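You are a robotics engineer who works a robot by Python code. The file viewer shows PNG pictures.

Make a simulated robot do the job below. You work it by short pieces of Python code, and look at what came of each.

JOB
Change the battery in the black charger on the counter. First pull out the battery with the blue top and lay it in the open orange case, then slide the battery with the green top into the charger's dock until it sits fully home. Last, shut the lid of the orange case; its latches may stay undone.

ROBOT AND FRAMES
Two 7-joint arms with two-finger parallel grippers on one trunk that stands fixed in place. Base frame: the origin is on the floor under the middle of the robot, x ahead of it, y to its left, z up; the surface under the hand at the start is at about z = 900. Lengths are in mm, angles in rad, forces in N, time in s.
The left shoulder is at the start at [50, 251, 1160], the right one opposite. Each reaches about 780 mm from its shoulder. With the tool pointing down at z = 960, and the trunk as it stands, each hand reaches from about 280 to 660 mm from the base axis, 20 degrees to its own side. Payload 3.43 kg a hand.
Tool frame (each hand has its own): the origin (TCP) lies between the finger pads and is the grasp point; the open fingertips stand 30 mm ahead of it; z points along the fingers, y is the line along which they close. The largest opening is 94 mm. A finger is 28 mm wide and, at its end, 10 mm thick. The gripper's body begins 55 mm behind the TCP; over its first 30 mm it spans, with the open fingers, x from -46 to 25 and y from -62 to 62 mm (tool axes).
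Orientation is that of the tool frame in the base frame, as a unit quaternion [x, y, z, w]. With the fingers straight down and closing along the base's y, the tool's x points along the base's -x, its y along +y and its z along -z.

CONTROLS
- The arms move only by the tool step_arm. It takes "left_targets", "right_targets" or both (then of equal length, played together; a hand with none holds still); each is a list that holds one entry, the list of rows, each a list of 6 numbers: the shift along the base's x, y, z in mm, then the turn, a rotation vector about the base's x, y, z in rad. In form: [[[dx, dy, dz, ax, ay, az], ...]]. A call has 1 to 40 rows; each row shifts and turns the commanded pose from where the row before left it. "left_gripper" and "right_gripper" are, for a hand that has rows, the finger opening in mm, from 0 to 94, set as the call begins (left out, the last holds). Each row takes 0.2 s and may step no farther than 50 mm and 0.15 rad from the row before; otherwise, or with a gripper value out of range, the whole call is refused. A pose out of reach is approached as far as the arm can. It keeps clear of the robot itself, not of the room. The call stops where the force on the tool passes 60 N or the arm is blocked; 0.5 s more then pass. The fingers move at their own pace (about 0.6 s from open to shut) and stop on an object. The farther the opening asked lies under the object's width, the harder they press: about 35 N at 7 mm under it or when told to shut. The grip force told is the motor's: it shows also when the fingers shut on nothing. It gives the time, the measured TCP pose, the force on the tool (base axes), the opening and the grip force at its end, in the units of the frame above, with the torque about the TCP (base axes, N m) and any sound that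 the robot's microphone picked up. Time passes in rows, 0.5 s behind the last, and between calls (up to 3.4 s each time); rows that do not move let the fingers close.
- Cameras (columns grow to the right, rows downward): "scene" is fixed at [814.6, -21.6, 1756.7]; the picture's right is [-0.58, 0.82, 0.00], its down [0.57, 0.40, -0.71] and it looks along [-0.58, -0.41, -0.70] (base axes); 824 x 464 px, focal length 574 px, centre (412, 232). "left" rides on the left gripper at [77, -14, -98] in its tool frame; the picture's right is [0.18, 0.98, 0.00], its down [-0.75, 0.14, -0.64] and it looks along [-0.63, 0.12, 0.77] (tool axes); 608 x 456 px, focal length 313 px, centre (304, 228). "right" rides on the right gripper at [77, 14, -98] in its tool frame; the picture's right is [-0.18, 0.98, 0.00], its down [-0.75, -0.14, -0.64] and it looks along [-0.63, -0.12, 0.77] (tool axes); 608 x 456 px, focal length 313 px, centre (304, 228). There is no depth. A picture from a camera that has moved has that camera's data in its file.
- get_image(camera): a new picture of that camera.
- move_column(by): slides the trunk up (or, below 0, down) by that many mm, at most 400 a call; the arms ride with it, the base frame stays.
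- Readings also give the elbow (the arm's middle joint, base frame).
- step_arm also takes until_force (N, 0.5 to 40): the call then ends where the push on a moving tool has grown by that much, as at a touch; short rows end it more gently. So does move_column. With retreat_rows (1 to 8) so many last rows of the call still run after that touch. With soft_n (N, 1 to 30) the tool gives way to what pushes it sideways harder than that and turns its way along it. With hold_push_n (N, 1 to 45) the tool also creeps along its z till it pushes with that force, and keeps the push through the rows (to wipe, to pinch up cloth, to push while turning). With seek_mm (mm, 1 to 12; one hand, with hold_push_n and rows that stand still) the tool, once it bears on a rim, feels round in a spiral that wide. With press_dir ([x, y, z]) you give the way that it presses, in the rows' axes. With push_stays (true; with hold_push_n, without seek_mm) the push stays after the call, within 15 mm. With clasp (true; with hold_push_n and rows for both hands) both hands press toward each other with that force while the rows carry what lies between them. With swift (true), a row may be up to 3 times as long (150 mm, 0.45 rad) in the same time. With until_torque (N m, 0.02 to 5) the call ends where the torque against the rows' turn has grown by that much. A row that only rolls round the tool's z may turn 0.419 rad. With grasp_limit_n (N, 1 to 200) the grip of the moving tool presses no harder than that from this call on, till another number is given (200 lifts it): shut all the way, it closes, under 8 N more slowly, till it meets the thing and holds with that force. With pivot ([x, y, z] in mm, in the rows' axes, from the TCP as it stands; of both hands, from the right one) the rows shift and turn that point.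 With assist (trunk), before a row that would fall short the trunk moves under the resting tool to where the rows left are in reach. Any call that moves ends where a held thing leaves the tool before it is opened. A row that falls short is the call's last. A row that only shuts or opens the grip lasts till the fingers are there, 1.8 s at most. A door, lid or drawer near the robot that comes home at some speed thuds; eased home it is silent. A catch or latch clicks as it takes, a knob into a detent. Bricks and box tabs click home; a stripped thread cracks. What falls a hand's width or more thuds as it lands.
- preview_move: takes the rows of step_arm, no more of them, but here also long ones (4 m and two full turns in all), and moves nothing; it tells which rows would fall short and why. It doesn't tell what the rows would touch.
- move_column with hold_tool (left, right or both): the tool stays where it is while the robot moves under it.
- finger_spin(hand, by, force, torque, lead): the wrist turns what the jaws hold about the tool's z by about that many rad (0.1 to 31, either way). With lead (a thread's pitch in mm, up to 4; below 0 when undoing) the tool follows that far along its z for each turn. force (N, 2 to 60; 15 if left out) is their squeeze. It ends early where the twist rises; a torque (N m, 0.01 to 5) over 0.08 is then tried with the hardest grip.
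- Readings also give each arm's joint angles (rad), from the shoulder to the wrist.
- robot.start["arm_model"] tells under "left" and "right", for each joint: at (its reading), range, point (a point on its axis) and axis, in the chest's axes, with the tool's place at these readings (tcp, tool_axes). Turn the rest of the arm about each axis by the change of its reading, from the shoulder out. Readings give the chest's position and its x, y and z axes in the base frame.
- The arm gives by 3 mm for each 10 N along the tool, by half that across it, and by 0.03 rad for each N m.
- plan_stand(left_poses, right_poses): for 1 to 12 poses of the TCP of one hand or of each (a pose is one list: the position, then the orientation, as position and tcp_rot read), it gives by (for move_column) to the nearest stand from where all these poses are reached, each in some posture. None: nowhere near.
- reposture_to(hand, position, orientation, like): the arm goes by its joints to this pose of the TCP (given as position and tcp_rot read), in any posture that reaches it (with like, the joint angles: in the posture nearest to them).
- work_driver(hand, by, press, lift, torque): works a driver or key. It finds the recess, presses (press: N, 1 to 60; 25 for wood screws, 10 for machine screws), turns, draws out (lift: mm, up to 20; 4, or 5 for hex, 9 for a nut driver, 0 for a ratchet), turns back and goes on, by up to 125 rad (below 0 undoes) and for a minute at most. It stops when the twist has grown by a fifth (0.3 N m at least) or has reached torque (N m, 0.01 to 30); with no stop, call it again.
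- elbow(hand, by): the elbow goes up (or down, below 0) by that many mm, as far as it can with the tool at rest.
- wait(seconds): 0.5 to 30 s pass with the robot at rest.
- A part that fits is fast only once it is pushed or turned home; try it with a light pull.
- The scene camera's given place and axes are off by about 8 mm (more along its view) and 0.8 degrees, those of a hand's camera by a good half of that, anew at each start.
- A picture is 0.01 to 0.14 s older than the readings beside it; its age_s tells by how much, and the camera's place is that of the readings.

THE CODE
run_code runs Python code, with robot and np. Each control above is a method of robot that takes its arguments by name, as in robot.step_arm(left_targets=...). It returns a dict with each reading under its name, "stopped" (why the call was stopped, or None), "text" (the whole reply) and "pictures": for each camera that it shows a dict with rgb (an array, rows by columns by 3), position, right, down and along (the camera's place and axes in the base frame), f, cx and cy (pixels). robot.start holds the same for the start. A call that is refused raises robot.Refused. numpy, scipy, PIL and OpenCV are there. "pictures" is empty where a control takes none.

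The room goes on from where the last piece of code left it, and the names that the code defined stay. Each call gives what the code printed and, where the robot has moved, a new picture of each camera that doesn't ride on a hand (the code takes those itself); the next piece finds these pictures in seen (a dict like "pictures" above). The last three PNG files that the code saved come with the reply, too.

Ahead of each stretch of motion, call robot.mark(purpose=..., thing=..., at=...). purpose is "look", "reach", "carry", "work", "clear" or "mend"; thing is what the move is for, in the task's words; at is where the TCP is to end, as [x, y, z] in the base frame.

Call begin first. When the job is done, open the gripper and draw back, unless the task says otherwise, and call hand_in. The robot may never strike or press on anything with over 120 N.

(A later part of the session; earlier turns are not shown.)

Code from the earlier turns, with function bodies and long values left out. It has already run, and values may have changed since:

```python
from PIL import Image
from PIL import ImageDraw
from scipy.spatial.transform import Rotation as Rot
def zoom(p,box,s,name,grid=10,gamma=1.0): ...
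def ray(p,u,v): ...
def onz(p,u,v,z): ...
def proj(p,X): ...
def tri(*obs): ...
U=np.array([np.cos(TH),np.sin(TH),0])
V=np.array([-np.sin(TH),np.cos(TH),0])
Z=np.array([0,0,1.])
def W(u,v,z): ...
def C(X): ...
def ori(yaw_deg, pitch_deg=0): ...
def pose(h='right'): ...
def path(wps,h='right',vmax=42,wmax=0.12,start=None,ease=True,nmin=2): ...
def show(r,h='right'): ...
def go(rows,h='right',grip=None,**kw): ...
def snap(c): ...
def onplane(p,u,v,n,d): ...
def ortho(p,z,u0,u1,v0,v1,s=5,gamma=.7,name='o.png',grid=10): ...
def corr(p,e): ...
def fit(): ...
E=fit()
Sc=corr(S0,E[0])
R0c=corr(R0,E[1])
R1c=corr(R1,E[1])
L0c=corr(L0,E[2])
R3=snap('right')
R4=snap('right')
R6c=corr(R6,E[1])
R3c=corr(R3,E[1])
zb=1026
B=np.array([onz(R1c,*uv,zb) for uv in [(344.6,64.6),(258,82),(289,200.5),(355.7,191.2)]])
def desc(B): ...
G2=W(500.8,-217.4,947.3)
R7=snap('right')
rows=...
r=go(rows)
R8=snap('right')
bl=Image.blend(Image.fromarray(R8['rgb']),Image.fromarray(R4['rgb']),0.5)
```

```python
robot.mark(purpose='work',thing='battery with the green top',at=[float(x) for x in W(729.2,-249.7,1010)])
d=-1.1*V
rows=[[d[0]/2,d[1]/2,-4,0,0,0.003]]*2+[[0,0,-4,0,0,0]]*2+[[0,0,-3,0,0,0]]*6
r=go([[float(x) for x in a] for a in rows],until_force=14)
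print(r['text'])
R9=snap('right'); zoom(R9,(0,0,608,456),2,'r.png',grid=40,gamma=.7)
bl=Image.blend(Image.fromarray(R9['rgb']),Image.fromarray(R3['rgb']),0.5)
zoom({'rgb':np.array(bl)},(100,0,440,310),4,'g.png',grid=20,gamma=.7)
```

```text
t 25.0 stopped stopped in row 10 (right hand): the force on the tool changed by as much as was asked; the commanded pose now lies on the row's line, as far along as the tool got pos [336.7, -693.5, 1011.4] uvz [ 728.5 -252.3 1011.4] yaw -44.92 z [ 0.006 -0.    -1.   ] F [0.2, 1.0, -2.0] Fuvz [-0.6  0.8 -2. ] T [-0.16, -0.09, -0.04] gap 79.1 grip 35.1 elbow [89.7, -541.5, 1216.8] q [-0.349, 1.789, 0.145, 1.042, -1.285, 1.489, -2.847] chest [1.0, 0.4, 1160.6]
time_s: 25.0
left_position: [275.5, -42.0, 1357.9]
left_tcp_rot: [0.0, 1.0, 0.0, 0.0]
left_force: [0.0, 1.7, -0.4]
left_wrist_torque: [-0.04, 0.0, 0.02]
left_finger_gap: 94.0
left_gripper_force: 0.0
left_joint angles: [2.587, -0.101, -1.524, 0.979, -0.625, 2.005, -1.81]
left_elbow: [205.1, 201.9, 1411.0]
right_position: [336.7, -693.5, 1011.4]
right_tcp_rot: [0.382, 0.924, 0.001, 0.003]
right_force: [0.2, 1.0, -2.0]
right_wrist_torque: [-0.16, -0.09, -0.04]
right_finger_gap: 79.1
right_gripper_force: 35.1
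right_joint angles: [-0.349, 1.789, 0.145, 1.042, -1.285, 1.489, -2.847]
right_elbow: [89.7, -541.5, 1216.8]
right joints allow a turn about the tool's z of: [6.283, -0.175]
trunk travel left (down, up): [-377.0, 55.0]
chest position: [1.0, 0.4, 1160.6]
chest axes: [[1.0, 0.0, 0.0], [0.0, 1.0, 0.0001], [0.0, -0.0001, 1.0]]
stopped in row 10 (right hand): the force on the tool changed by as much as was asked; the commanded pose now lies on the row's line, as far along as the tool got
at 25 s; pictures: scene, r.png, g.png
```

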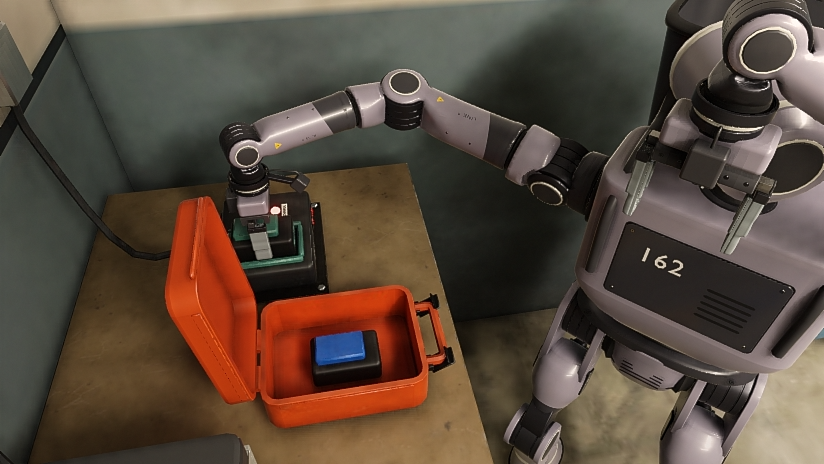

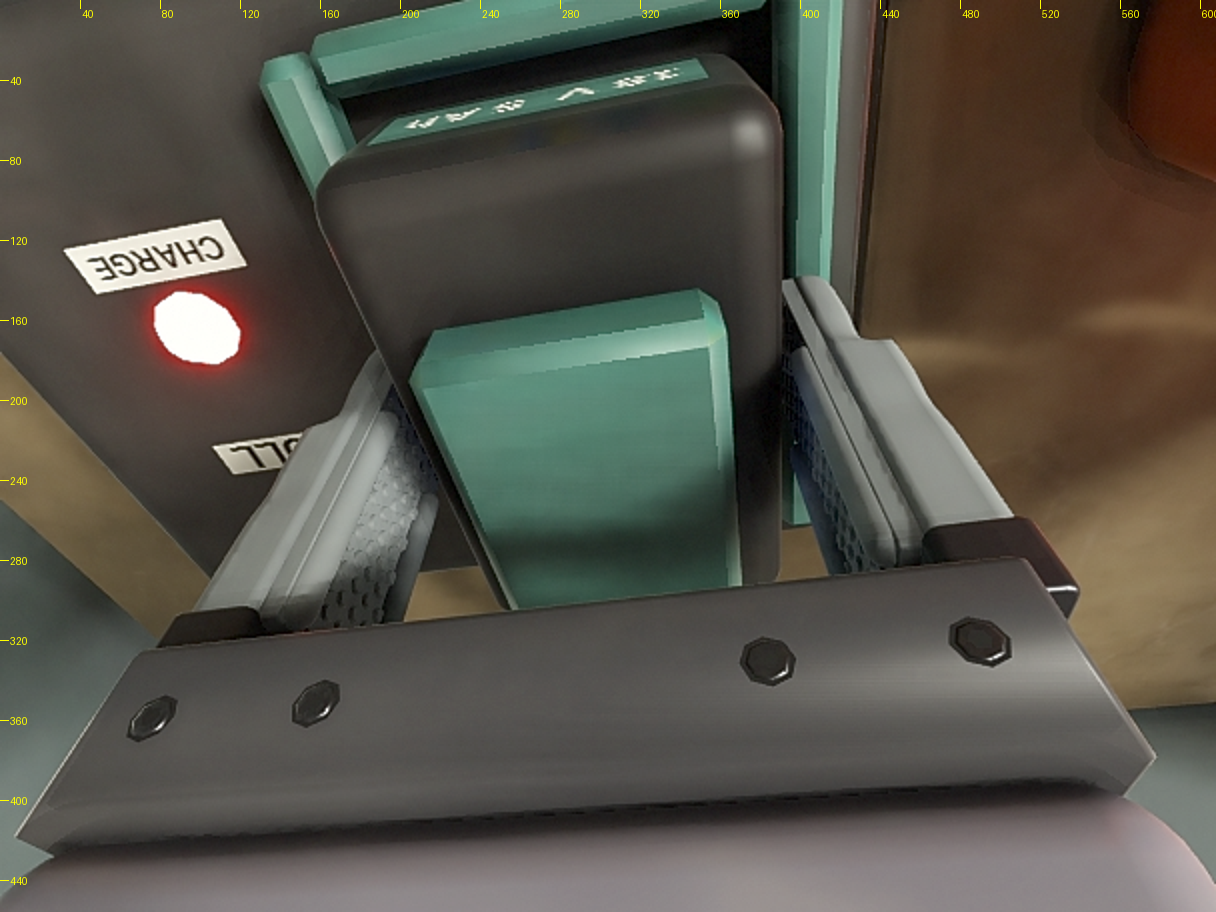

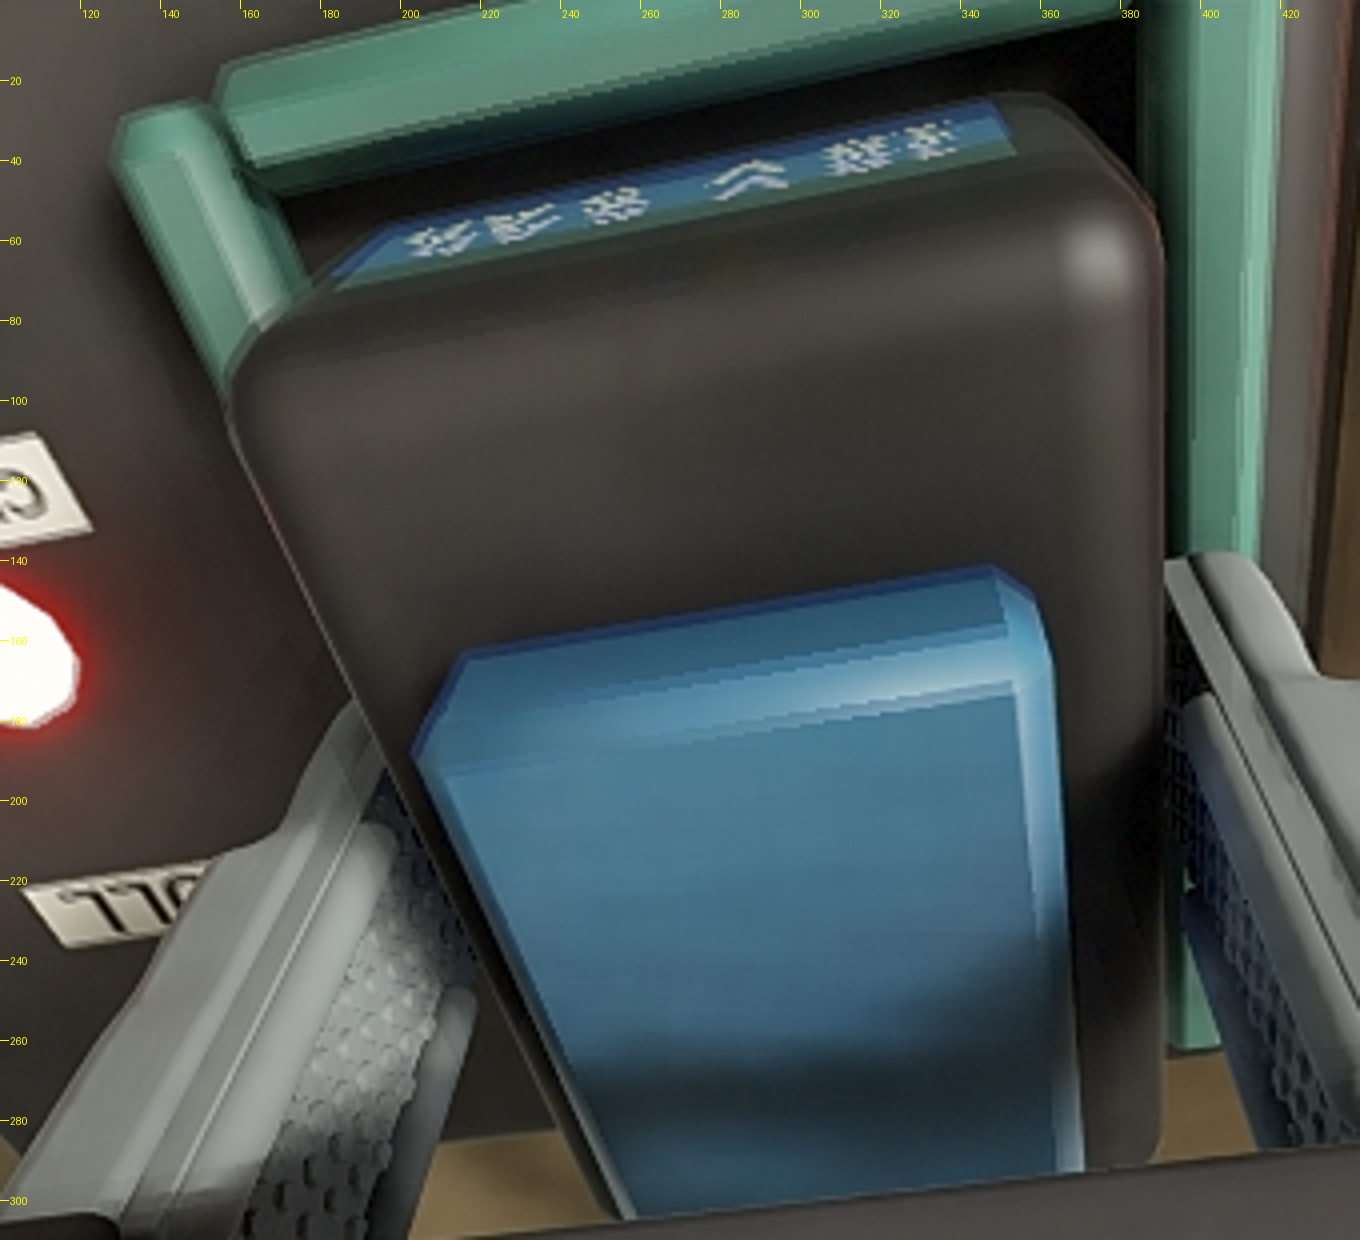

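```python
import cv2
Ss=[snap('scene')['rgb'].astype(float) for _ in range(4)]
Sa=dict(Sc); Sa['rgb']=np.mean(Ss,0).astype(np.uint8)
zoom(Sa,(155,185,275,415),5,'s.png',gamma=0.9)
zoom(Sa,(390,275,470,400),9,'g.png',gamma=0.7)
# side view of the case's left face, rectified on the plane v=+95
def side(p,v,u0,u1,z0,z1,s=3,name='o.png',grid=20,gamma=.8):
    uu=u1-(np.arange(int((u1-u0)*s))+.5)/s; zz=z1-(np.arange(int((z1-z0)*s))+.5)/s
    Zz,A=np.meshgrid(zz,uu,indexing='ij')
    X=A[...,None]*U+v*V+Zz[...,None]*Z-p['position']; d=X@p['along']
    mx=(p['cx']+p['f']*(X@p['right'])/d-.5).astype(np.float32);my=(p['cy']+p['f']*(X@p['down'])/d-.5).astype(np.float32)
    a=cv2.remap(p['rgb'],mx,my,cv2.INTER_CUBIC)
    im=Image.fromarray(((a/255.)**gamma*255).astype(np.uint8)); d=ImageDraw.Draw(im)
    for u in range(int(np.ceil(u0/grid)*grid),int(u1),grid):
        x=(u1-u)*s; d.line([(x,0),(x,10)],fill=(255,255,0)); d.text((x-8,12),str(u),fill=(255,255,0))
    for z in range(int(np.ceil(z0/grid)*grid),int(z1),grid):
        y=(z1-z)*s; d.line([(0,y),(10,y)],fill=(255,255,0)); d.text((12,y-5),str(z),fill=(255,255,0))
    im.save(name)
side(Sa,97,410,850,880,1290)
for nm,o in dict(FL=[(Sc,424.5,376),(R0c,326,135),(L0c,130,107)],FR=[(Sc,405.5,289),(R0c,223,64.5)],BL=[(Sc,269,400),(R0c,254,228),(L0c,50,183)]).items():
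    X,e=tri(*o); print(nm,C(X),e)
for uv in [(300,402.5),(380,388.5)]: print('outer left rim',C(onz(Sc,*uv,982)))
for uv in [(300,298),(380,287)]: print('outer right rim',C(onz(Sc,*uv,982)))
for uv in [(417,315),(424,350)]: print('outer front rim',C(onz(Sc,*uv,982)))
```

```text
FL [486.7  89.4 982.2] [2.0, 1.2, 1.2]
FR [486.  -86.6 982.8] [1.7, 1.7]
BL [721.8  89.9 979.9] [0.9, 1.8, 2.3]
outer left rim [676.  102.4 982. ]
outer left rim [555.9 100.3 982. ]
outer right rim [668. -98. 982.]
outer right rim [528.1 -98.4 982. ]
outer front rim [475.1 -26.4 982. ]
outer front rim [477.   44.3 982. ]
at 25 s; pictures: s.png, g.png, o.png
```

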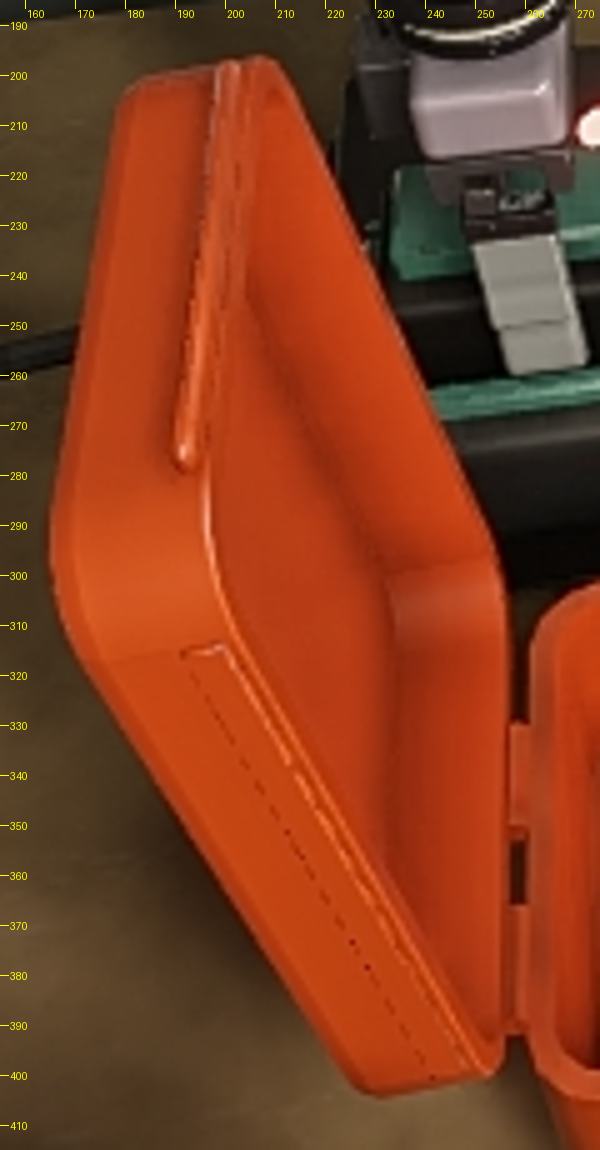

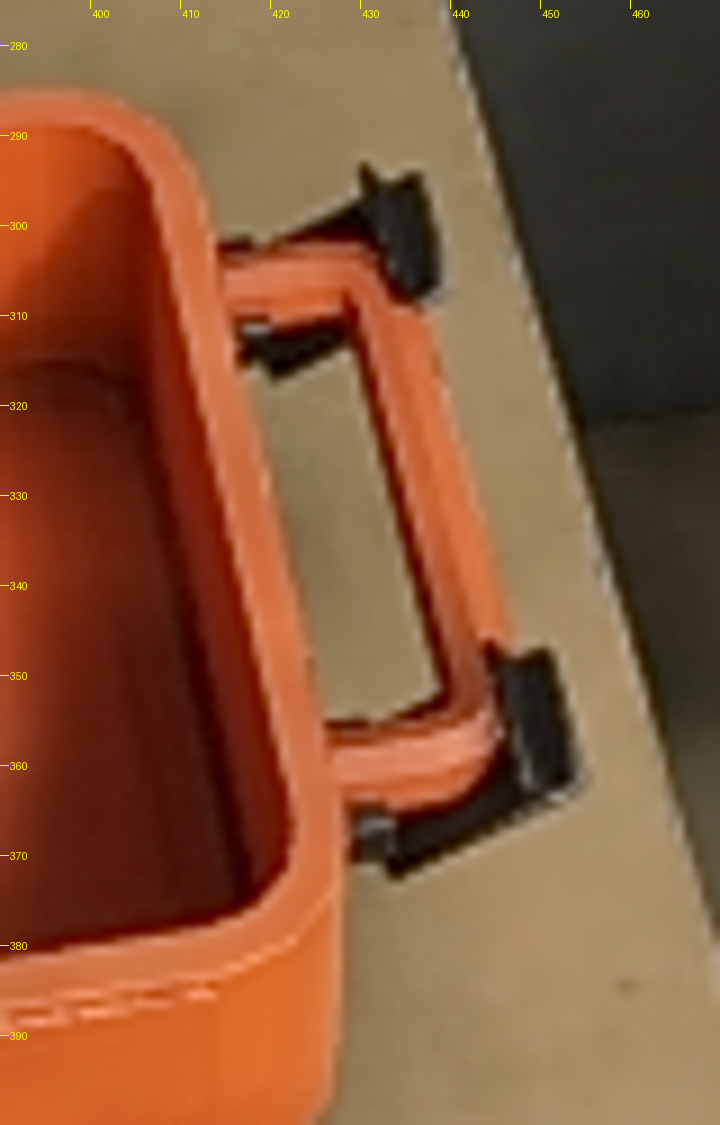

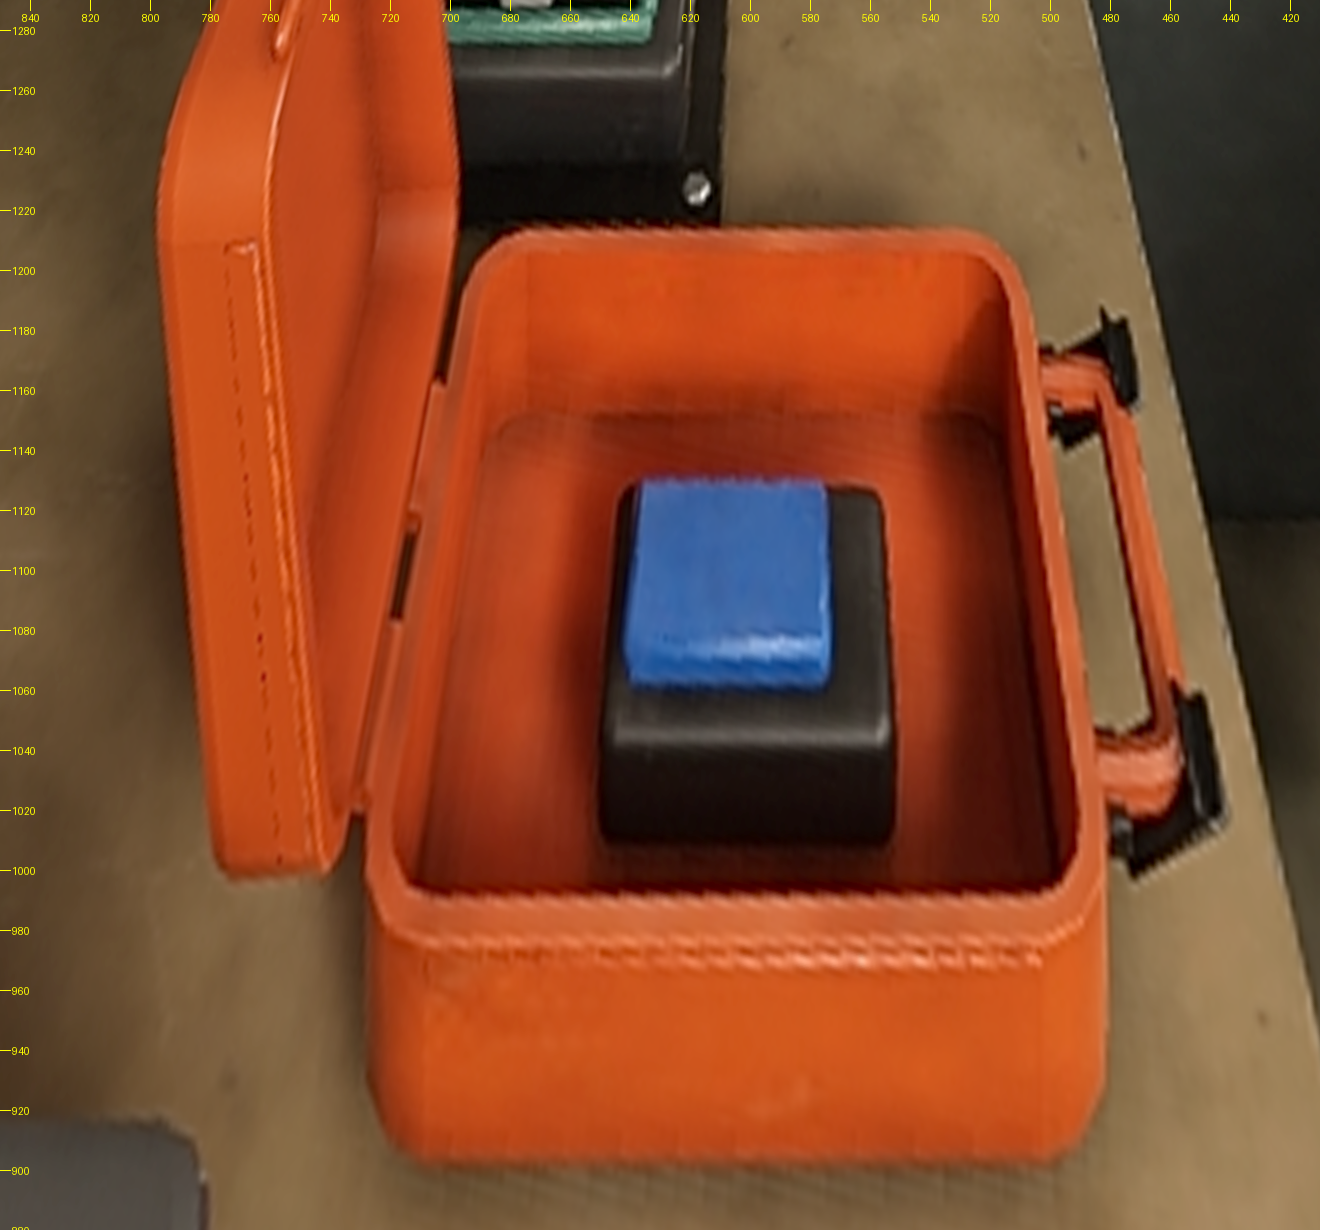

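```python
def ori2(psi):  # fingers lean by psi toward +u, closing in the u-z plane
    a=np.radians(psi); z=np.sin(a)*U-np.cos(a)*Z; y=np.cos(a)*U+np.sin(a)*Z
    return Rot.from_matrix(np.stack([np.cross(y,z),y,z],1))
H=np.array([737.,981.])
def lidpt(th,r,h):
    a=np.radians(th); return H+r*np.array([-np.cos(a),np.sin(a)])+h*np.array([np.sin(a),np.cos(a)])
VL=15
def Wl(q): return W(q[0],VL,q[1])
app=[(W(726,-251,1075),ori(-45)),(W(705,-225,1220),Rot.from_rotvec(0.5*(ori2(28)*ori(-45).inv()).as_rotvec())*ori(-45)),(W(715,-100,1298),ori2(28)),(W(742,VL,1290),ori2(28))]
rowsA=path(app)
print(len(rowsA),robot.preview_move(right_targets=[rowsA])['text'])
def coarse(wps):
    p0,r0=pose(); rows=[]
    for p1,r1 in wps:
        rows.append([float(x) for x in np.r_[p1-p0,(r1*r0.inv()).as_rotvec()]]); p0,r0=p1,r1
    return rows
for pe in (35,40,45):
    a=np.radians(pe); end=np.array([471,976])+47*np.array([np.cos(a),np.sin(a)])-30*np.array([np.sin(a),-np.cos(a)])
    wps=app+[(Wl(lidpt(th,262,19)),ori2(ps)) for th,ps in [(96,28),(75,30),(55,pe),(35,pe),(20,pe),(10,pe)]]+[(Wl(end),ori2(pe))]
    print(pe,end,robot.preview_move(right_targets=[coarse(wps)])['text'])
for uv in [(191.8,277.5),(191.8,274),(200.5,198)]:
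    for vv in (70,60,-60,-70): print(uv,vv,C(onplane(Sc,*uv,V,vv)))
print('handle',tri((Sc,437.5,330),(R0c,293,69)),tri((Sc,443.5,356.5),(R0c,323.5,99)))
```

```text
21 every row is in reach
35 [ 492.29285299 1027.53265384] every row is in reach
40 [ 487.72046054 1029.19235095] every row is in reach
45 [ 483.02081528 1030.44722215] right hand would fall short: row 10, 11 (row 10: joint 4 at its end (1 is at the shoulder); short by 24.0 mm and 0.0 rad; the last pose is in reach with the trunk moved by -100.0 mm; with assist the robot looks for a place from which the rows are in reach)
(191.8, 277.5) 70 [ 767.1   70.  1244.7]
(191.8, 277.5) 60 [ 770.7   60.  1234.2]
(191.8, 277.5) -60 [ 813.8  -60.  1107.7]
(191.8, 277.5) -70 [ 817.3  -70.  1097.2]
(191.8, 274) 70 [ 765.6   70.  1250.7]
(191.8, 274) 60 [ 769.1   60.  1240.3]
(191.8, 274) -60 [ 811.8  -60.  1115.2]
(191.8, 274) -70 [ 815.4  -70.  1104.8]
(200.5, 198) 70 [ 727.9   70.  1363.2]
(200.5, 198) 60 [ 730.7   60.  1355.1]
(200.5, 198) -60 [ 764.2  -60.  1257.7]
(200.5, 198) -70 [ 767.   -70.  1249.6]
handle (array([ 310.6, -316. ,  962. ]), [0.8, 0.8]) (array([ 355.9, -277.3,  973. ]), [0.6, 0.6])
at 25 s; pictures: scene
```

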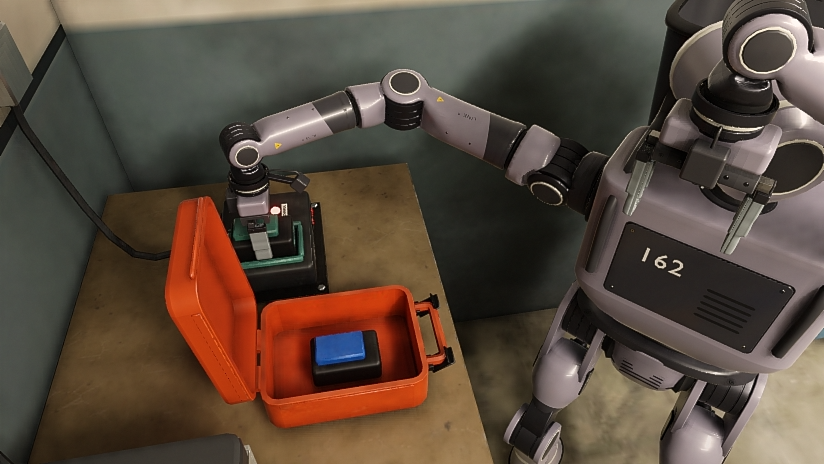

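```python
def gpts(g=94):
    P=[]
    for s in (-1,1):
        for x in (-14,14):
            for z in (30,10,-20,-55):
                for t in (0,10 if z>5 else 16): P.append([x,s*(g/2+t),z])
    for x in (-50,30):
        for y in (-66,0,66):
            for z in (-55,-85,-140): P.append([x,y,z])
    for x in (65,115):
        for y in (-10,40):
            for z in (-80,-130): P.append([x,y,z])
    return np.array(P,float)
def liddist(X,th):
    a=np.radians(th); q=np.stack([X@U,X[:,2]],1)-H
    r=q@[-np.cos(a),np.sin(a)]; h=q@[np.sin(a),np.cos(a)]; v=X@V
    d=np.stack([np.maximum(np.maximum(-r,r-270),0),np.maximum(np.maximum(-h,h-39),0),np.maximum(np.abs(v)-100,0)],1)
    return np.linalg.norm(d,axis=1).min()
def play(rows):
    p,R_=pose(); out=[]
    for w in rows:
        p=p+w[:3]; R_=Rot.from_rotvec(w[3:])*R_; out.append((p,R_))
    return out
ds=[liddist(p+R_.apply(gpts()),96) for p,R_ in play(rowsA)]; print(np.round(ds))
assert min(ds)>18
robot.mark(purpose='clear',thing='battery with the green top',at=[float(x) for x in W(726,-251,1075)])
r=go([[0,0,0,0,0,0]],grip=94)
rowsA=path(app)
robot.mark(purpose='reach',thing='lid of the orange case',at=[float(x) for x in Wl(lidpt(96,262,19))])
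r=go(rowsA)
R10=corr(snap('right'),E[1]); zoom(R10,(0,0,608,456),2,'r.png',grid=40,gamma=.8)
S10=corr(snap('scene'),E[0]); zoom(S10,(120,100,340,420),4,'s.png',grid=20,gamma=.7)
```

```text
[86. 86. 85. 87. 87. 84. 81. 78. 76. 74. 71. 66. 59. 53. 49. 43. 44. 44.
 43. 41. 39.]
t 27.0 stopped None pos [337.0, -694.0, 1011.5] uvz [ 729.  -252.4 1011.5] yaw -44.77 z [ 0.006 -0.    -1.   ] F [0.0, 0.6, 0.0] Fuvz [-0.4  0.4  0. ] T [0.04, -0.01, 0.01] gap 94.2 grip 0.0 elbow [89.7, -542.8, 1216.3] q [-0.358, 1.792, 0.148, 1.037, -1.279, 1.487, -2.85] chest [1.0, 0.5, 1160.8]
t 31.7 stopped None pos [537.2, -514.1, 1289.2] uvz [ 743.4   16.3 1289.2] yaw -135.05 z [ 0.327 -0.329 -0.886] F [0.3, 0.4, 0.0] Fuvz [-0.1  0.5  0. ] T [-0.01, 0.0, 0.02] gap 94.2 grip 0.0 elbow [206.0, -419.4, 1353.8] q [-0.628, 2.513, 0.639, 0.792, -1.194, 1.527, -0.901] chest [-0.6, -1.8, 1161.1]
at 32 s; pictures: scene, r.png, s.png
```

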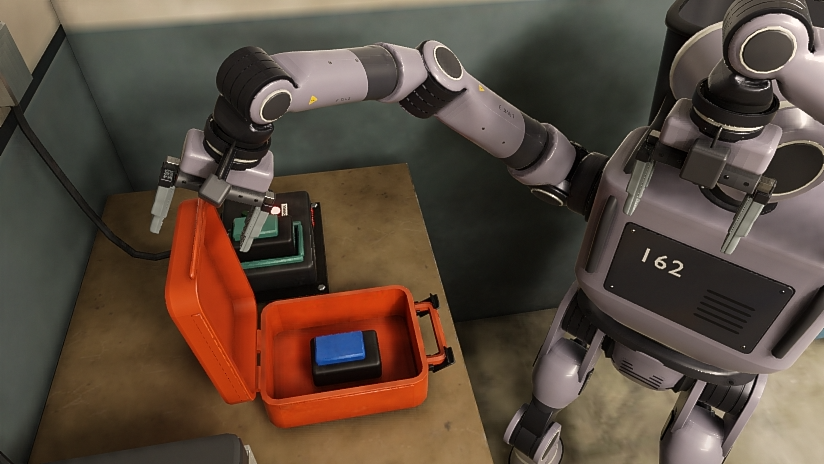

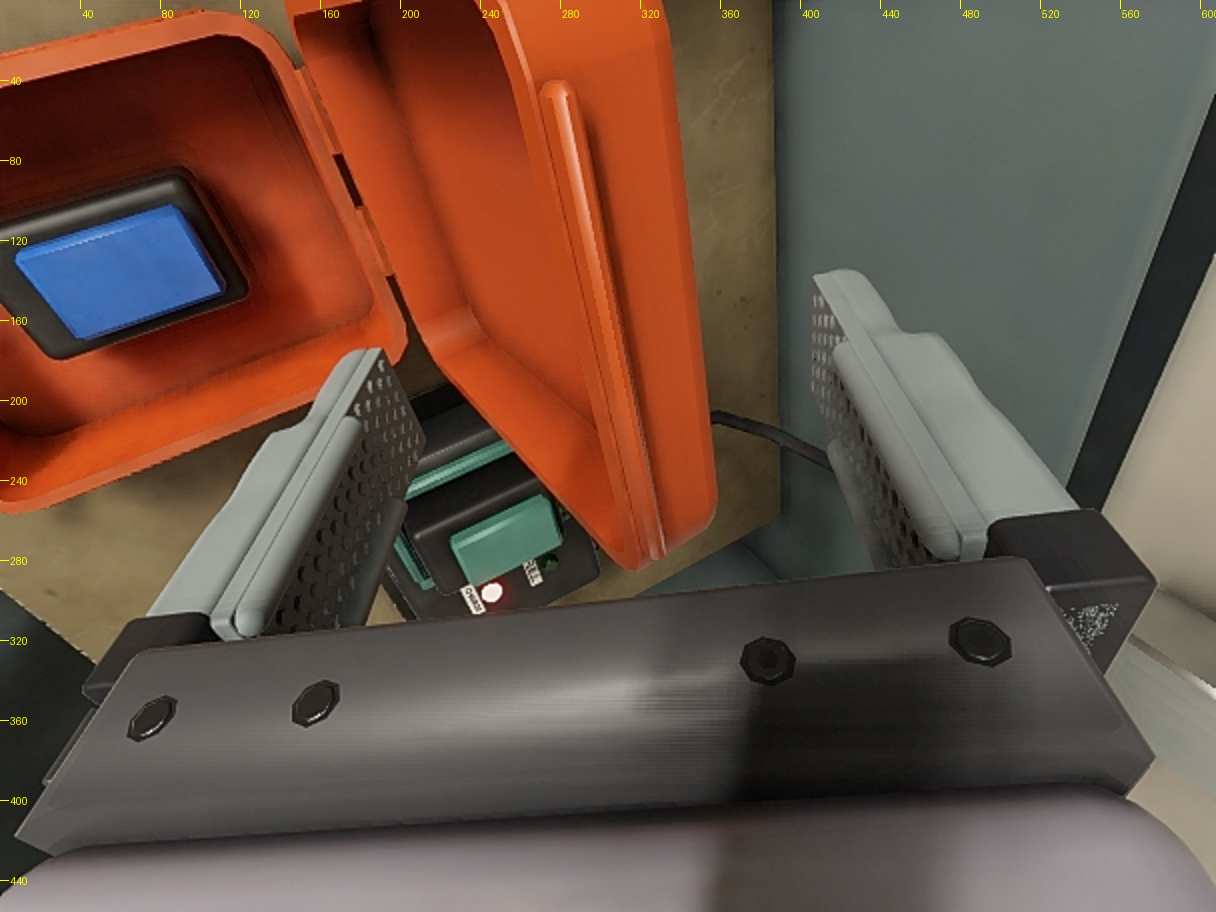

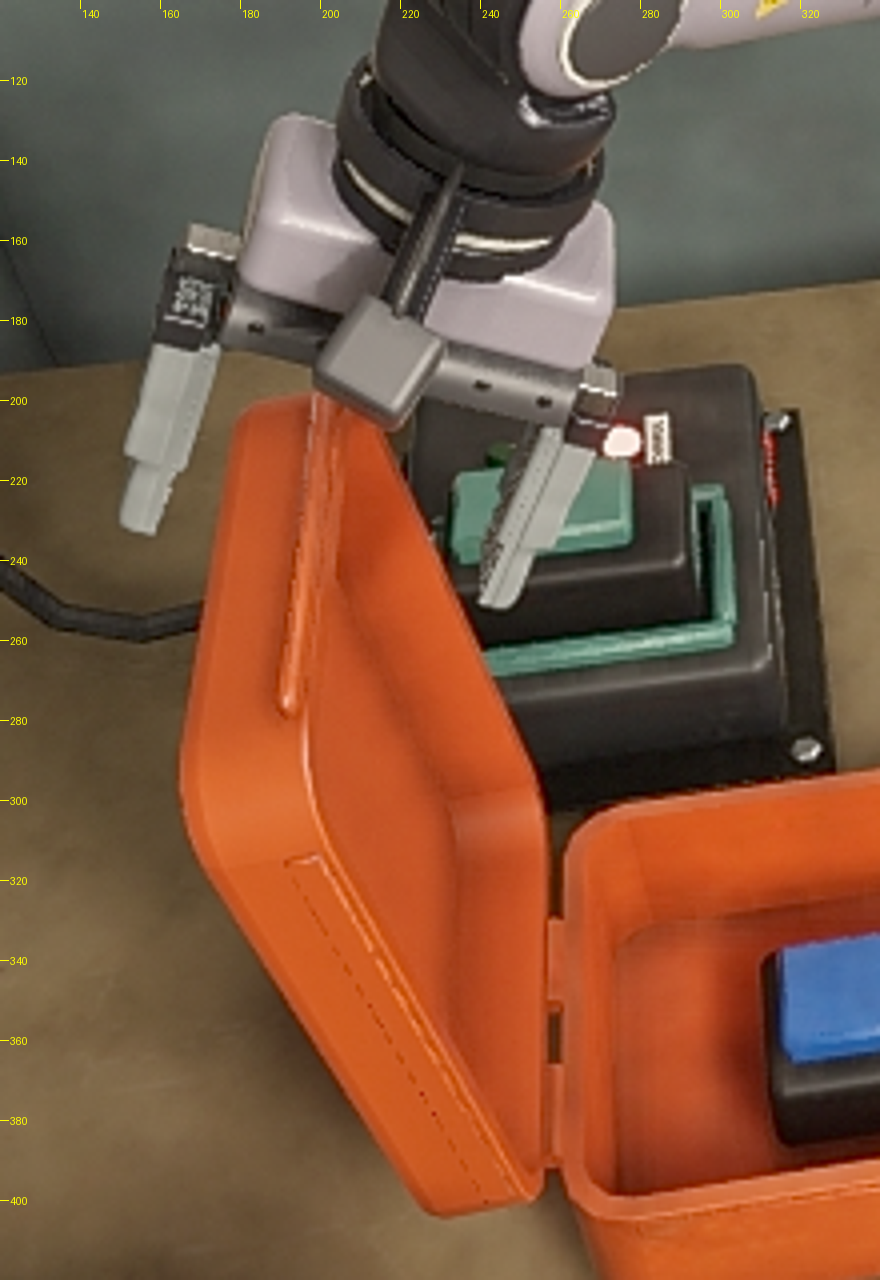

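```python
for nm,o in dict(lipL=[(R10,279,45),(Sc,191.8,276.5)],lipR=[(R10,328,277),(Sc,200.5,198.5)],
   hingeL=[(R10,149,33.5),(Sc,258.5,391.5),(R0c,242.5,229.3),(L0c,32,180)],hingeR=[(R10,195.5,137.5),(Sc,258.7,329.7)],
   hingeM=[(R10,169.5,77),(Sc,258.6,365.7)],hingeM2=[(R10,179.5,103),(Sc,258.6,352.7)]).items():
    X,e=tri(*o); print(nm,C(X),e)
zoom(R10,(230,0,380,300),4,'r.png',grid=10,gamma=.9)
def inlid(X,th):
    a=np.radians(th); q=np.array([X@U,X[2]])-H
    return np.round([q@[-np.cos(a),np.sin(a)],q@[np.sin(a),np.cos(a)],X@V],1)
def hitr(p,u,v,th,r):
    a=np.radians(th); n=-np.cos(a)*U+np.sin(a)*Z
    return onplane(p,u,v,n,n@W(H[0],0,H[1])+r)
for nm,uv,rr in [('top silhouette',(346,130),255),('top crease',(335,130),260),('rim inner',(278,130),252),('rim outer',(286,130),260),('lip top',(299,130),270)]:
    print(nm,inlid(hitr(R10,*uv,96,rr),96))
```

```text
lipL [ 766.2   72.8 1249.7] [0.6, 0.6]
lipR [ 761.8  -50.1 1264.1] [0.7, 0.7]
hingeL [737.9  71.6 981.2] [0.4, 1.2, 0.7, 0.9]
hingeR [738.1 -39.  986. ] [1.2, 1.2]
hingeM [737.9  30.6 986.2] [1.6, 1.6]
hingeM2 [738.1   2.1 980.6] [0.4, 0.4]
top silhouette [255.   40.9  18.5]
top crease [260.   29.9  24. ]
rim inner [252.    0.6  33.4]
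rim outer [260.    1.2  35.2]
lip top [270.   3.  37.]
at 32 s; pictures: r.png
```

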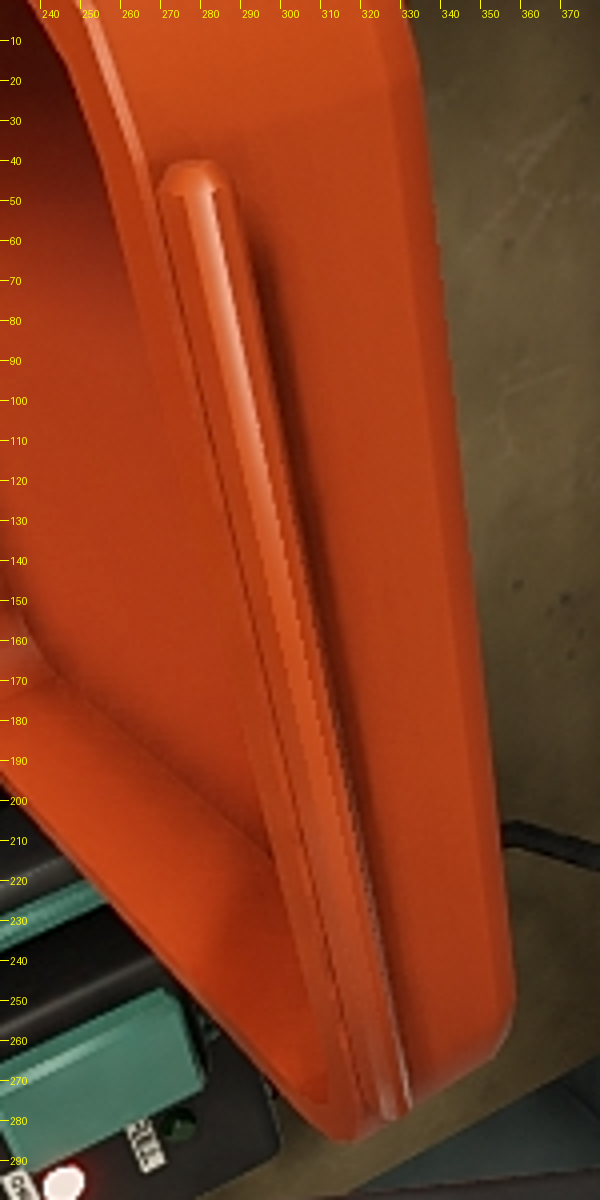

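```python
from matplotlib.path import Path as MP
```

```text
Traceback (most recent call last):
  File "code27", line 2, in <module>
    from matplotlib.path import Path as MP
ModuleNotFoundError: No module named 'matplotlib'
at 32 s; pictures: none, as the robot has not moved
```

```python
LP=np.array([(150,33),(252,33),(252,0),(260,0),(268,0.5),(270,3),(268,6.5),(260,7),(260,32),(254,40),(150,40)],float)
def dens(P,st=0.5):
    return np.vstack([np.linspace(a,b,max(2,int(np.linalg.norm(b-a)/st))) for a,b in zip(P,np.roll(P,-1,0))])
LD=dens(LP)
def toolc(Q,t,psi):
    a=np.radians(psi); q=Q-t
    return q@[np.cos(a),np.sin(a)],q@[np.sin(a),-np.cos(a)]
def lidxy(th):
    a=np.radians(th); return H+np.outer(LD[:,0],[-np.cos(a),np.sin(a)])+np.outer(LD[:,1],[np.sin(a),np.cos(a)])
def hit(th,t,psi,g):
    y,z=toolc(lidxy(th),t,psi); th_=np.where(z>8,10,16)
    lo=((y<-g/2)&(y>-g/2-th_)&(z<30)&(z>-55)).any(); up=((y>g/2)&(y<g/2+th_)&(z<30)&(z>-55)).any(); palm=((abs(y)<62)&(z<-55)&(z>-120)).any()
    return lo,up,palm
def freeplay(th,t,psi,g):
    if any(hit(th,t,psi,g)): return 'HIT',hit(th,t,psi,g)
    a=th
    while a>0 and not any(hit(a-.1,t,psi,g)): a-=.1
    b=th
    while b<th+25 and not any(hit(b+.1,t,psi,g)): b+=.1
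    y,z=toolc(lidxy(a),t,psi); m=z<30
    i=np.argmin(np.where(m,y,1e9))
    return round(a,1),round(b,1),'overlap low',round(30-z[i],1)
for th,ps,rr,hh,g in [(96,28,255,17,52),(90,29,255,17,52),(80,31,255,18,52),(70,34,255,19,52),(55,38,257,20,56),(45,38,260,21,56),(35,38,262,22,64),(25,38,262,24,75),(15,38,258,34,94),(8,38,255,38,94),(3,38,252,42,94)]:
    t=lidpt(th,rr,hh); print(th,t.round(1),freeplay(th,t,ps,g))
```

```text
96 [ 780.6 1232.8] (93.3, 98.3, 'overlap low', np.float64(43.4))
90 [ 754. 1236.] (87.6, 91.8, 'overlap low', np.float64(40.5))
80 [ 710.4 1235.3] (78.1, 81.5, 'overlap low', np.float64(36.5))
70 [ 667.6 1227.1] (68.5, 71.4, 'overlap low', np.float64(33.2))
55 [ 606. 1203.] (53.3, 56.8, 'overlap low', np.float64(26.3))
45 [ 568.  1179.7] (43.6, 46.2, 'overlap low', np.float64(34.6))
35 [ 535.  1149.3] (32.9, 35.9, 'overlap low', np.float64(26.4))
25 [ 509.7 1113.5] (21.7, 26.0, 'overlap low', np.float64(17.3))
15 [ 496.6 1080.6] (11.1, 18.7, 'overlap low', np.float64(6.4))
8 [ 489.8 1054.1] (4.7, 11.1, 'overlap low', np.float64(2.3))
3 [ 487.5 1036.1] (0.5, 5.9, 'overlap low', np.float64(3.4))
at 32 s; pictures: none, as the robot has not moved
```

```python
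t0=lidpt(96,255,17)
robot.mark(purpose='reach',thing='lid of the orange case',at=[float(x) for x in Wl(t0)])
r=go(path([(Wl(t0),ori2(28))],vmax=22),grip=54)
R11=corr(snap('right'),E[1]); zoom(R11,(0,0,608,456),2,'r.png',grid=40,gamma=.8)
if r['stopped'] is None and np.linalg.norm(r['right_force'])<3:
    robot.mark(purpose='work',thing='lid of the orange case',at=[float(x) for x in Wl([490,1028])])
    r=go(path([(Wl(lidpt(th,255,17)),ori2(ps)) for th,ps in [(93,28.5),(90,29),(87,29.6)]],vmax=6,ease=False),until_force=7)
    R12=corr(snap('right'),E[1]); zoom(R12,(0,0,608,456),2,'g.png',grid=40,gamma=.8)
```

```text
t 33.2 stopped None pos [561.8, -540.8, 1233.1] uvz [ 779.7   14.8 1233.1] yaw -135.02 z [ 0.329 -0.332 -0.884] F [0.3, -0.2, -0.3] Fuvz [ 0.4  0.1 -0.3] T [0.01, -0.02, -0.01] gap 53.8 grip 0.0 elbow [223.8, -427.4, 1329.4] q [-0.74, 2.471, 0.616, 0.782, -1.196, 1.393, -0.915] chest [-0.6, -1.7, 1161.1]
t 35.2 stopped None pos [534.4, -513.0, 1235.0] uvz [ 740.6   15.1 1235. ] yaw -135.00 z [ 0.353 -0.352 -0.867] F [1.3, 0.0, 0.9] Fuvz [0.9 0.9 0.9] T [-0.07, 0.0, 0.02] gap 54.1 grip 0.6 elbow [186.4, -449.0, 1341.9] q [-0.567, 2.382, 0.599, 1.114, -1.306, 1.386, -0.717] chest [-0.2, -1.0, 1161.2]
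at 35 s; pictures: scene, r.png, g.png
```

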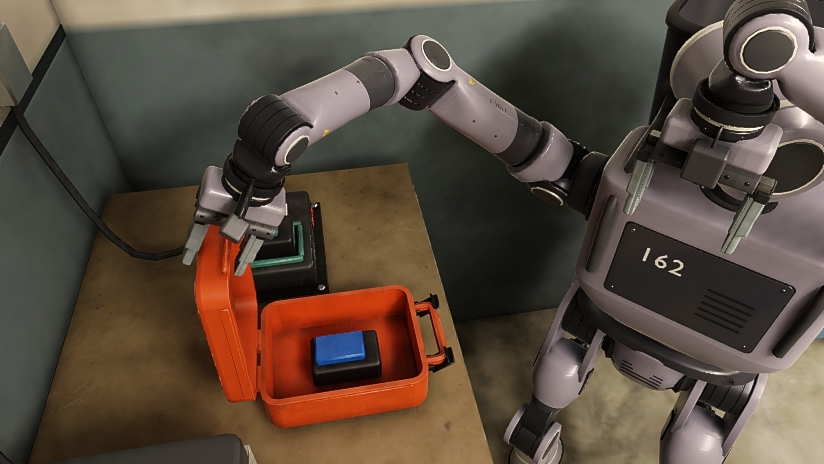

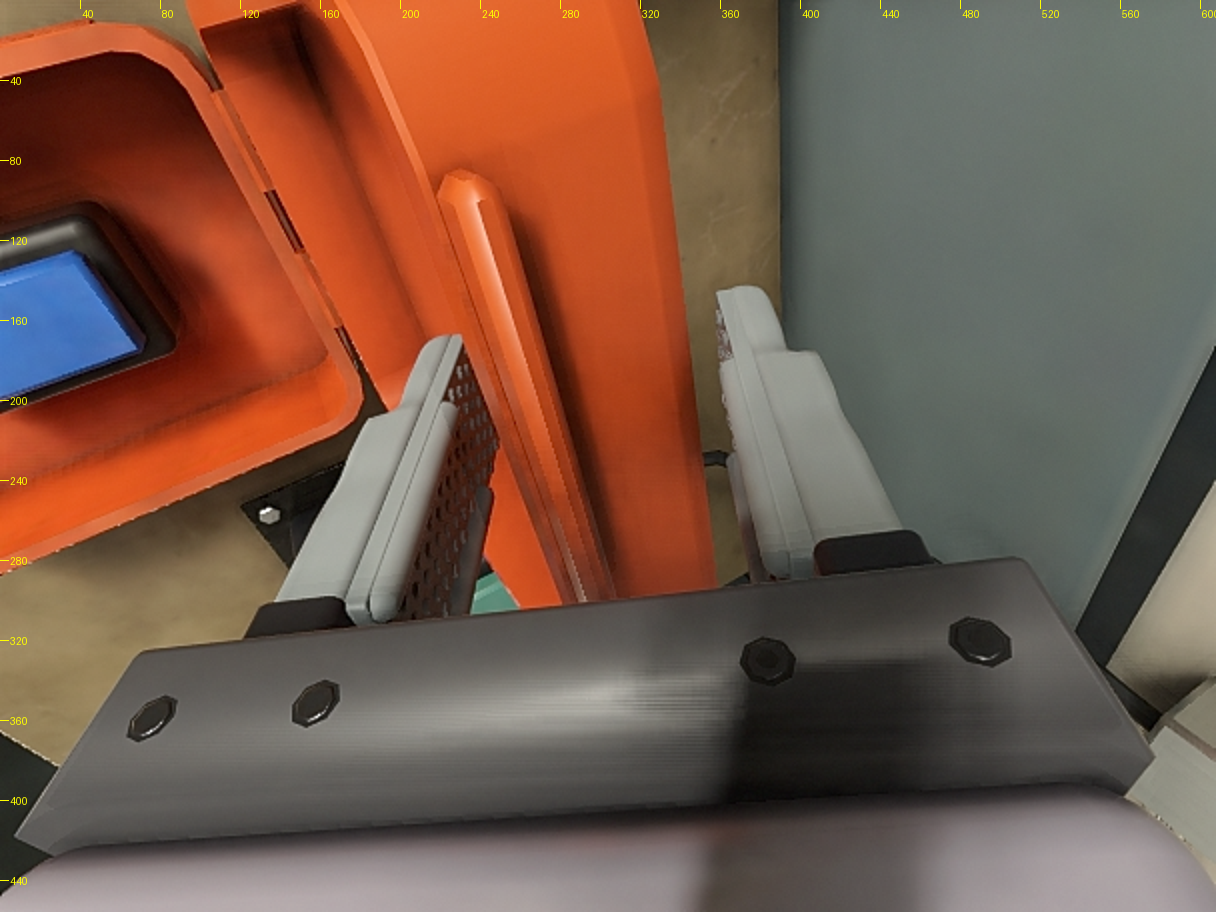

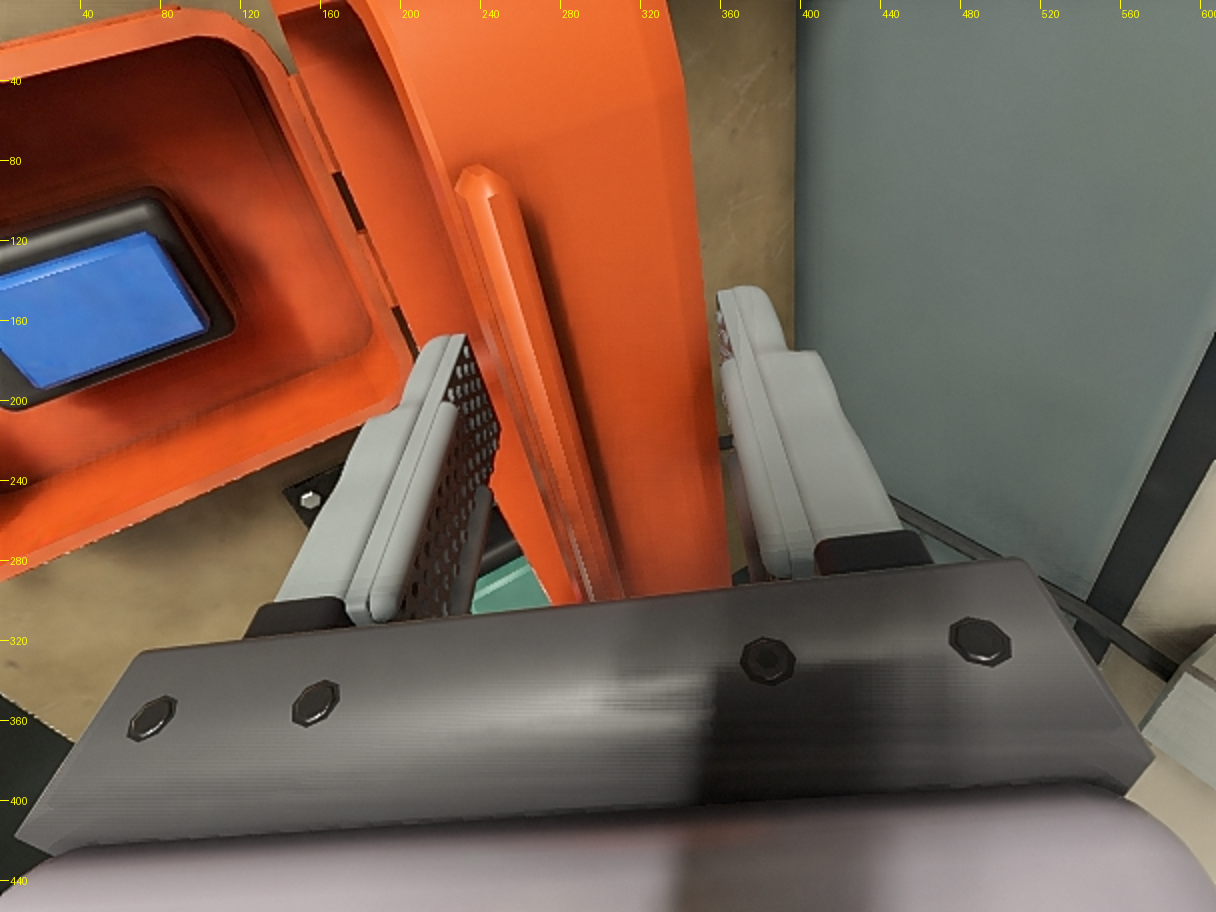

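```python
wp=[(Wl(lidpt(th,rr,hh)),ori2(ps)) for th,ps,rr,hh in [(80,31,255,19),(72,33.5,255,20),(64,36,256,21),(55,38,257,22),(45,39,260,23)]]
rows=path(wp,vmax=20); print(len(rows),robot.preview_move(right_targets=[rows])['text'])
r=go(rows,grip=60)
R13=corr(snap('right'),E[1]); zoom(R13,(0,0,608,456),2,'r.png',grid=40,gamma=.8)
S13=corr(snap('scene'),E[0]); zoom(S13,(230,180,480,440),4,'s.png',grid=20,gamma=.7)
```

```text
11 every row is in reach
t 37.7 stopped None pos [413.4, -391.0, 1180.2] uvz [ 568.8   15.8 1180.2] yaw -135.05 z [ 0.446 -0.442 -0.778] F [-1.3, 0.7, -1.4] Fuvz [-1.4 -0.4 -1.4] T [0.01, 0.02, 0.02] gap 60.4 grip 0.8 elbow [96.3, -478.7, 1348.6] q [-0.152, 2.241, 0.473, 2.086, -1.553, 1.419, -0.003] chest [-0.2, -0.9, 1161.3]
at 38 s; pictures: scene, r.png, s.png
```

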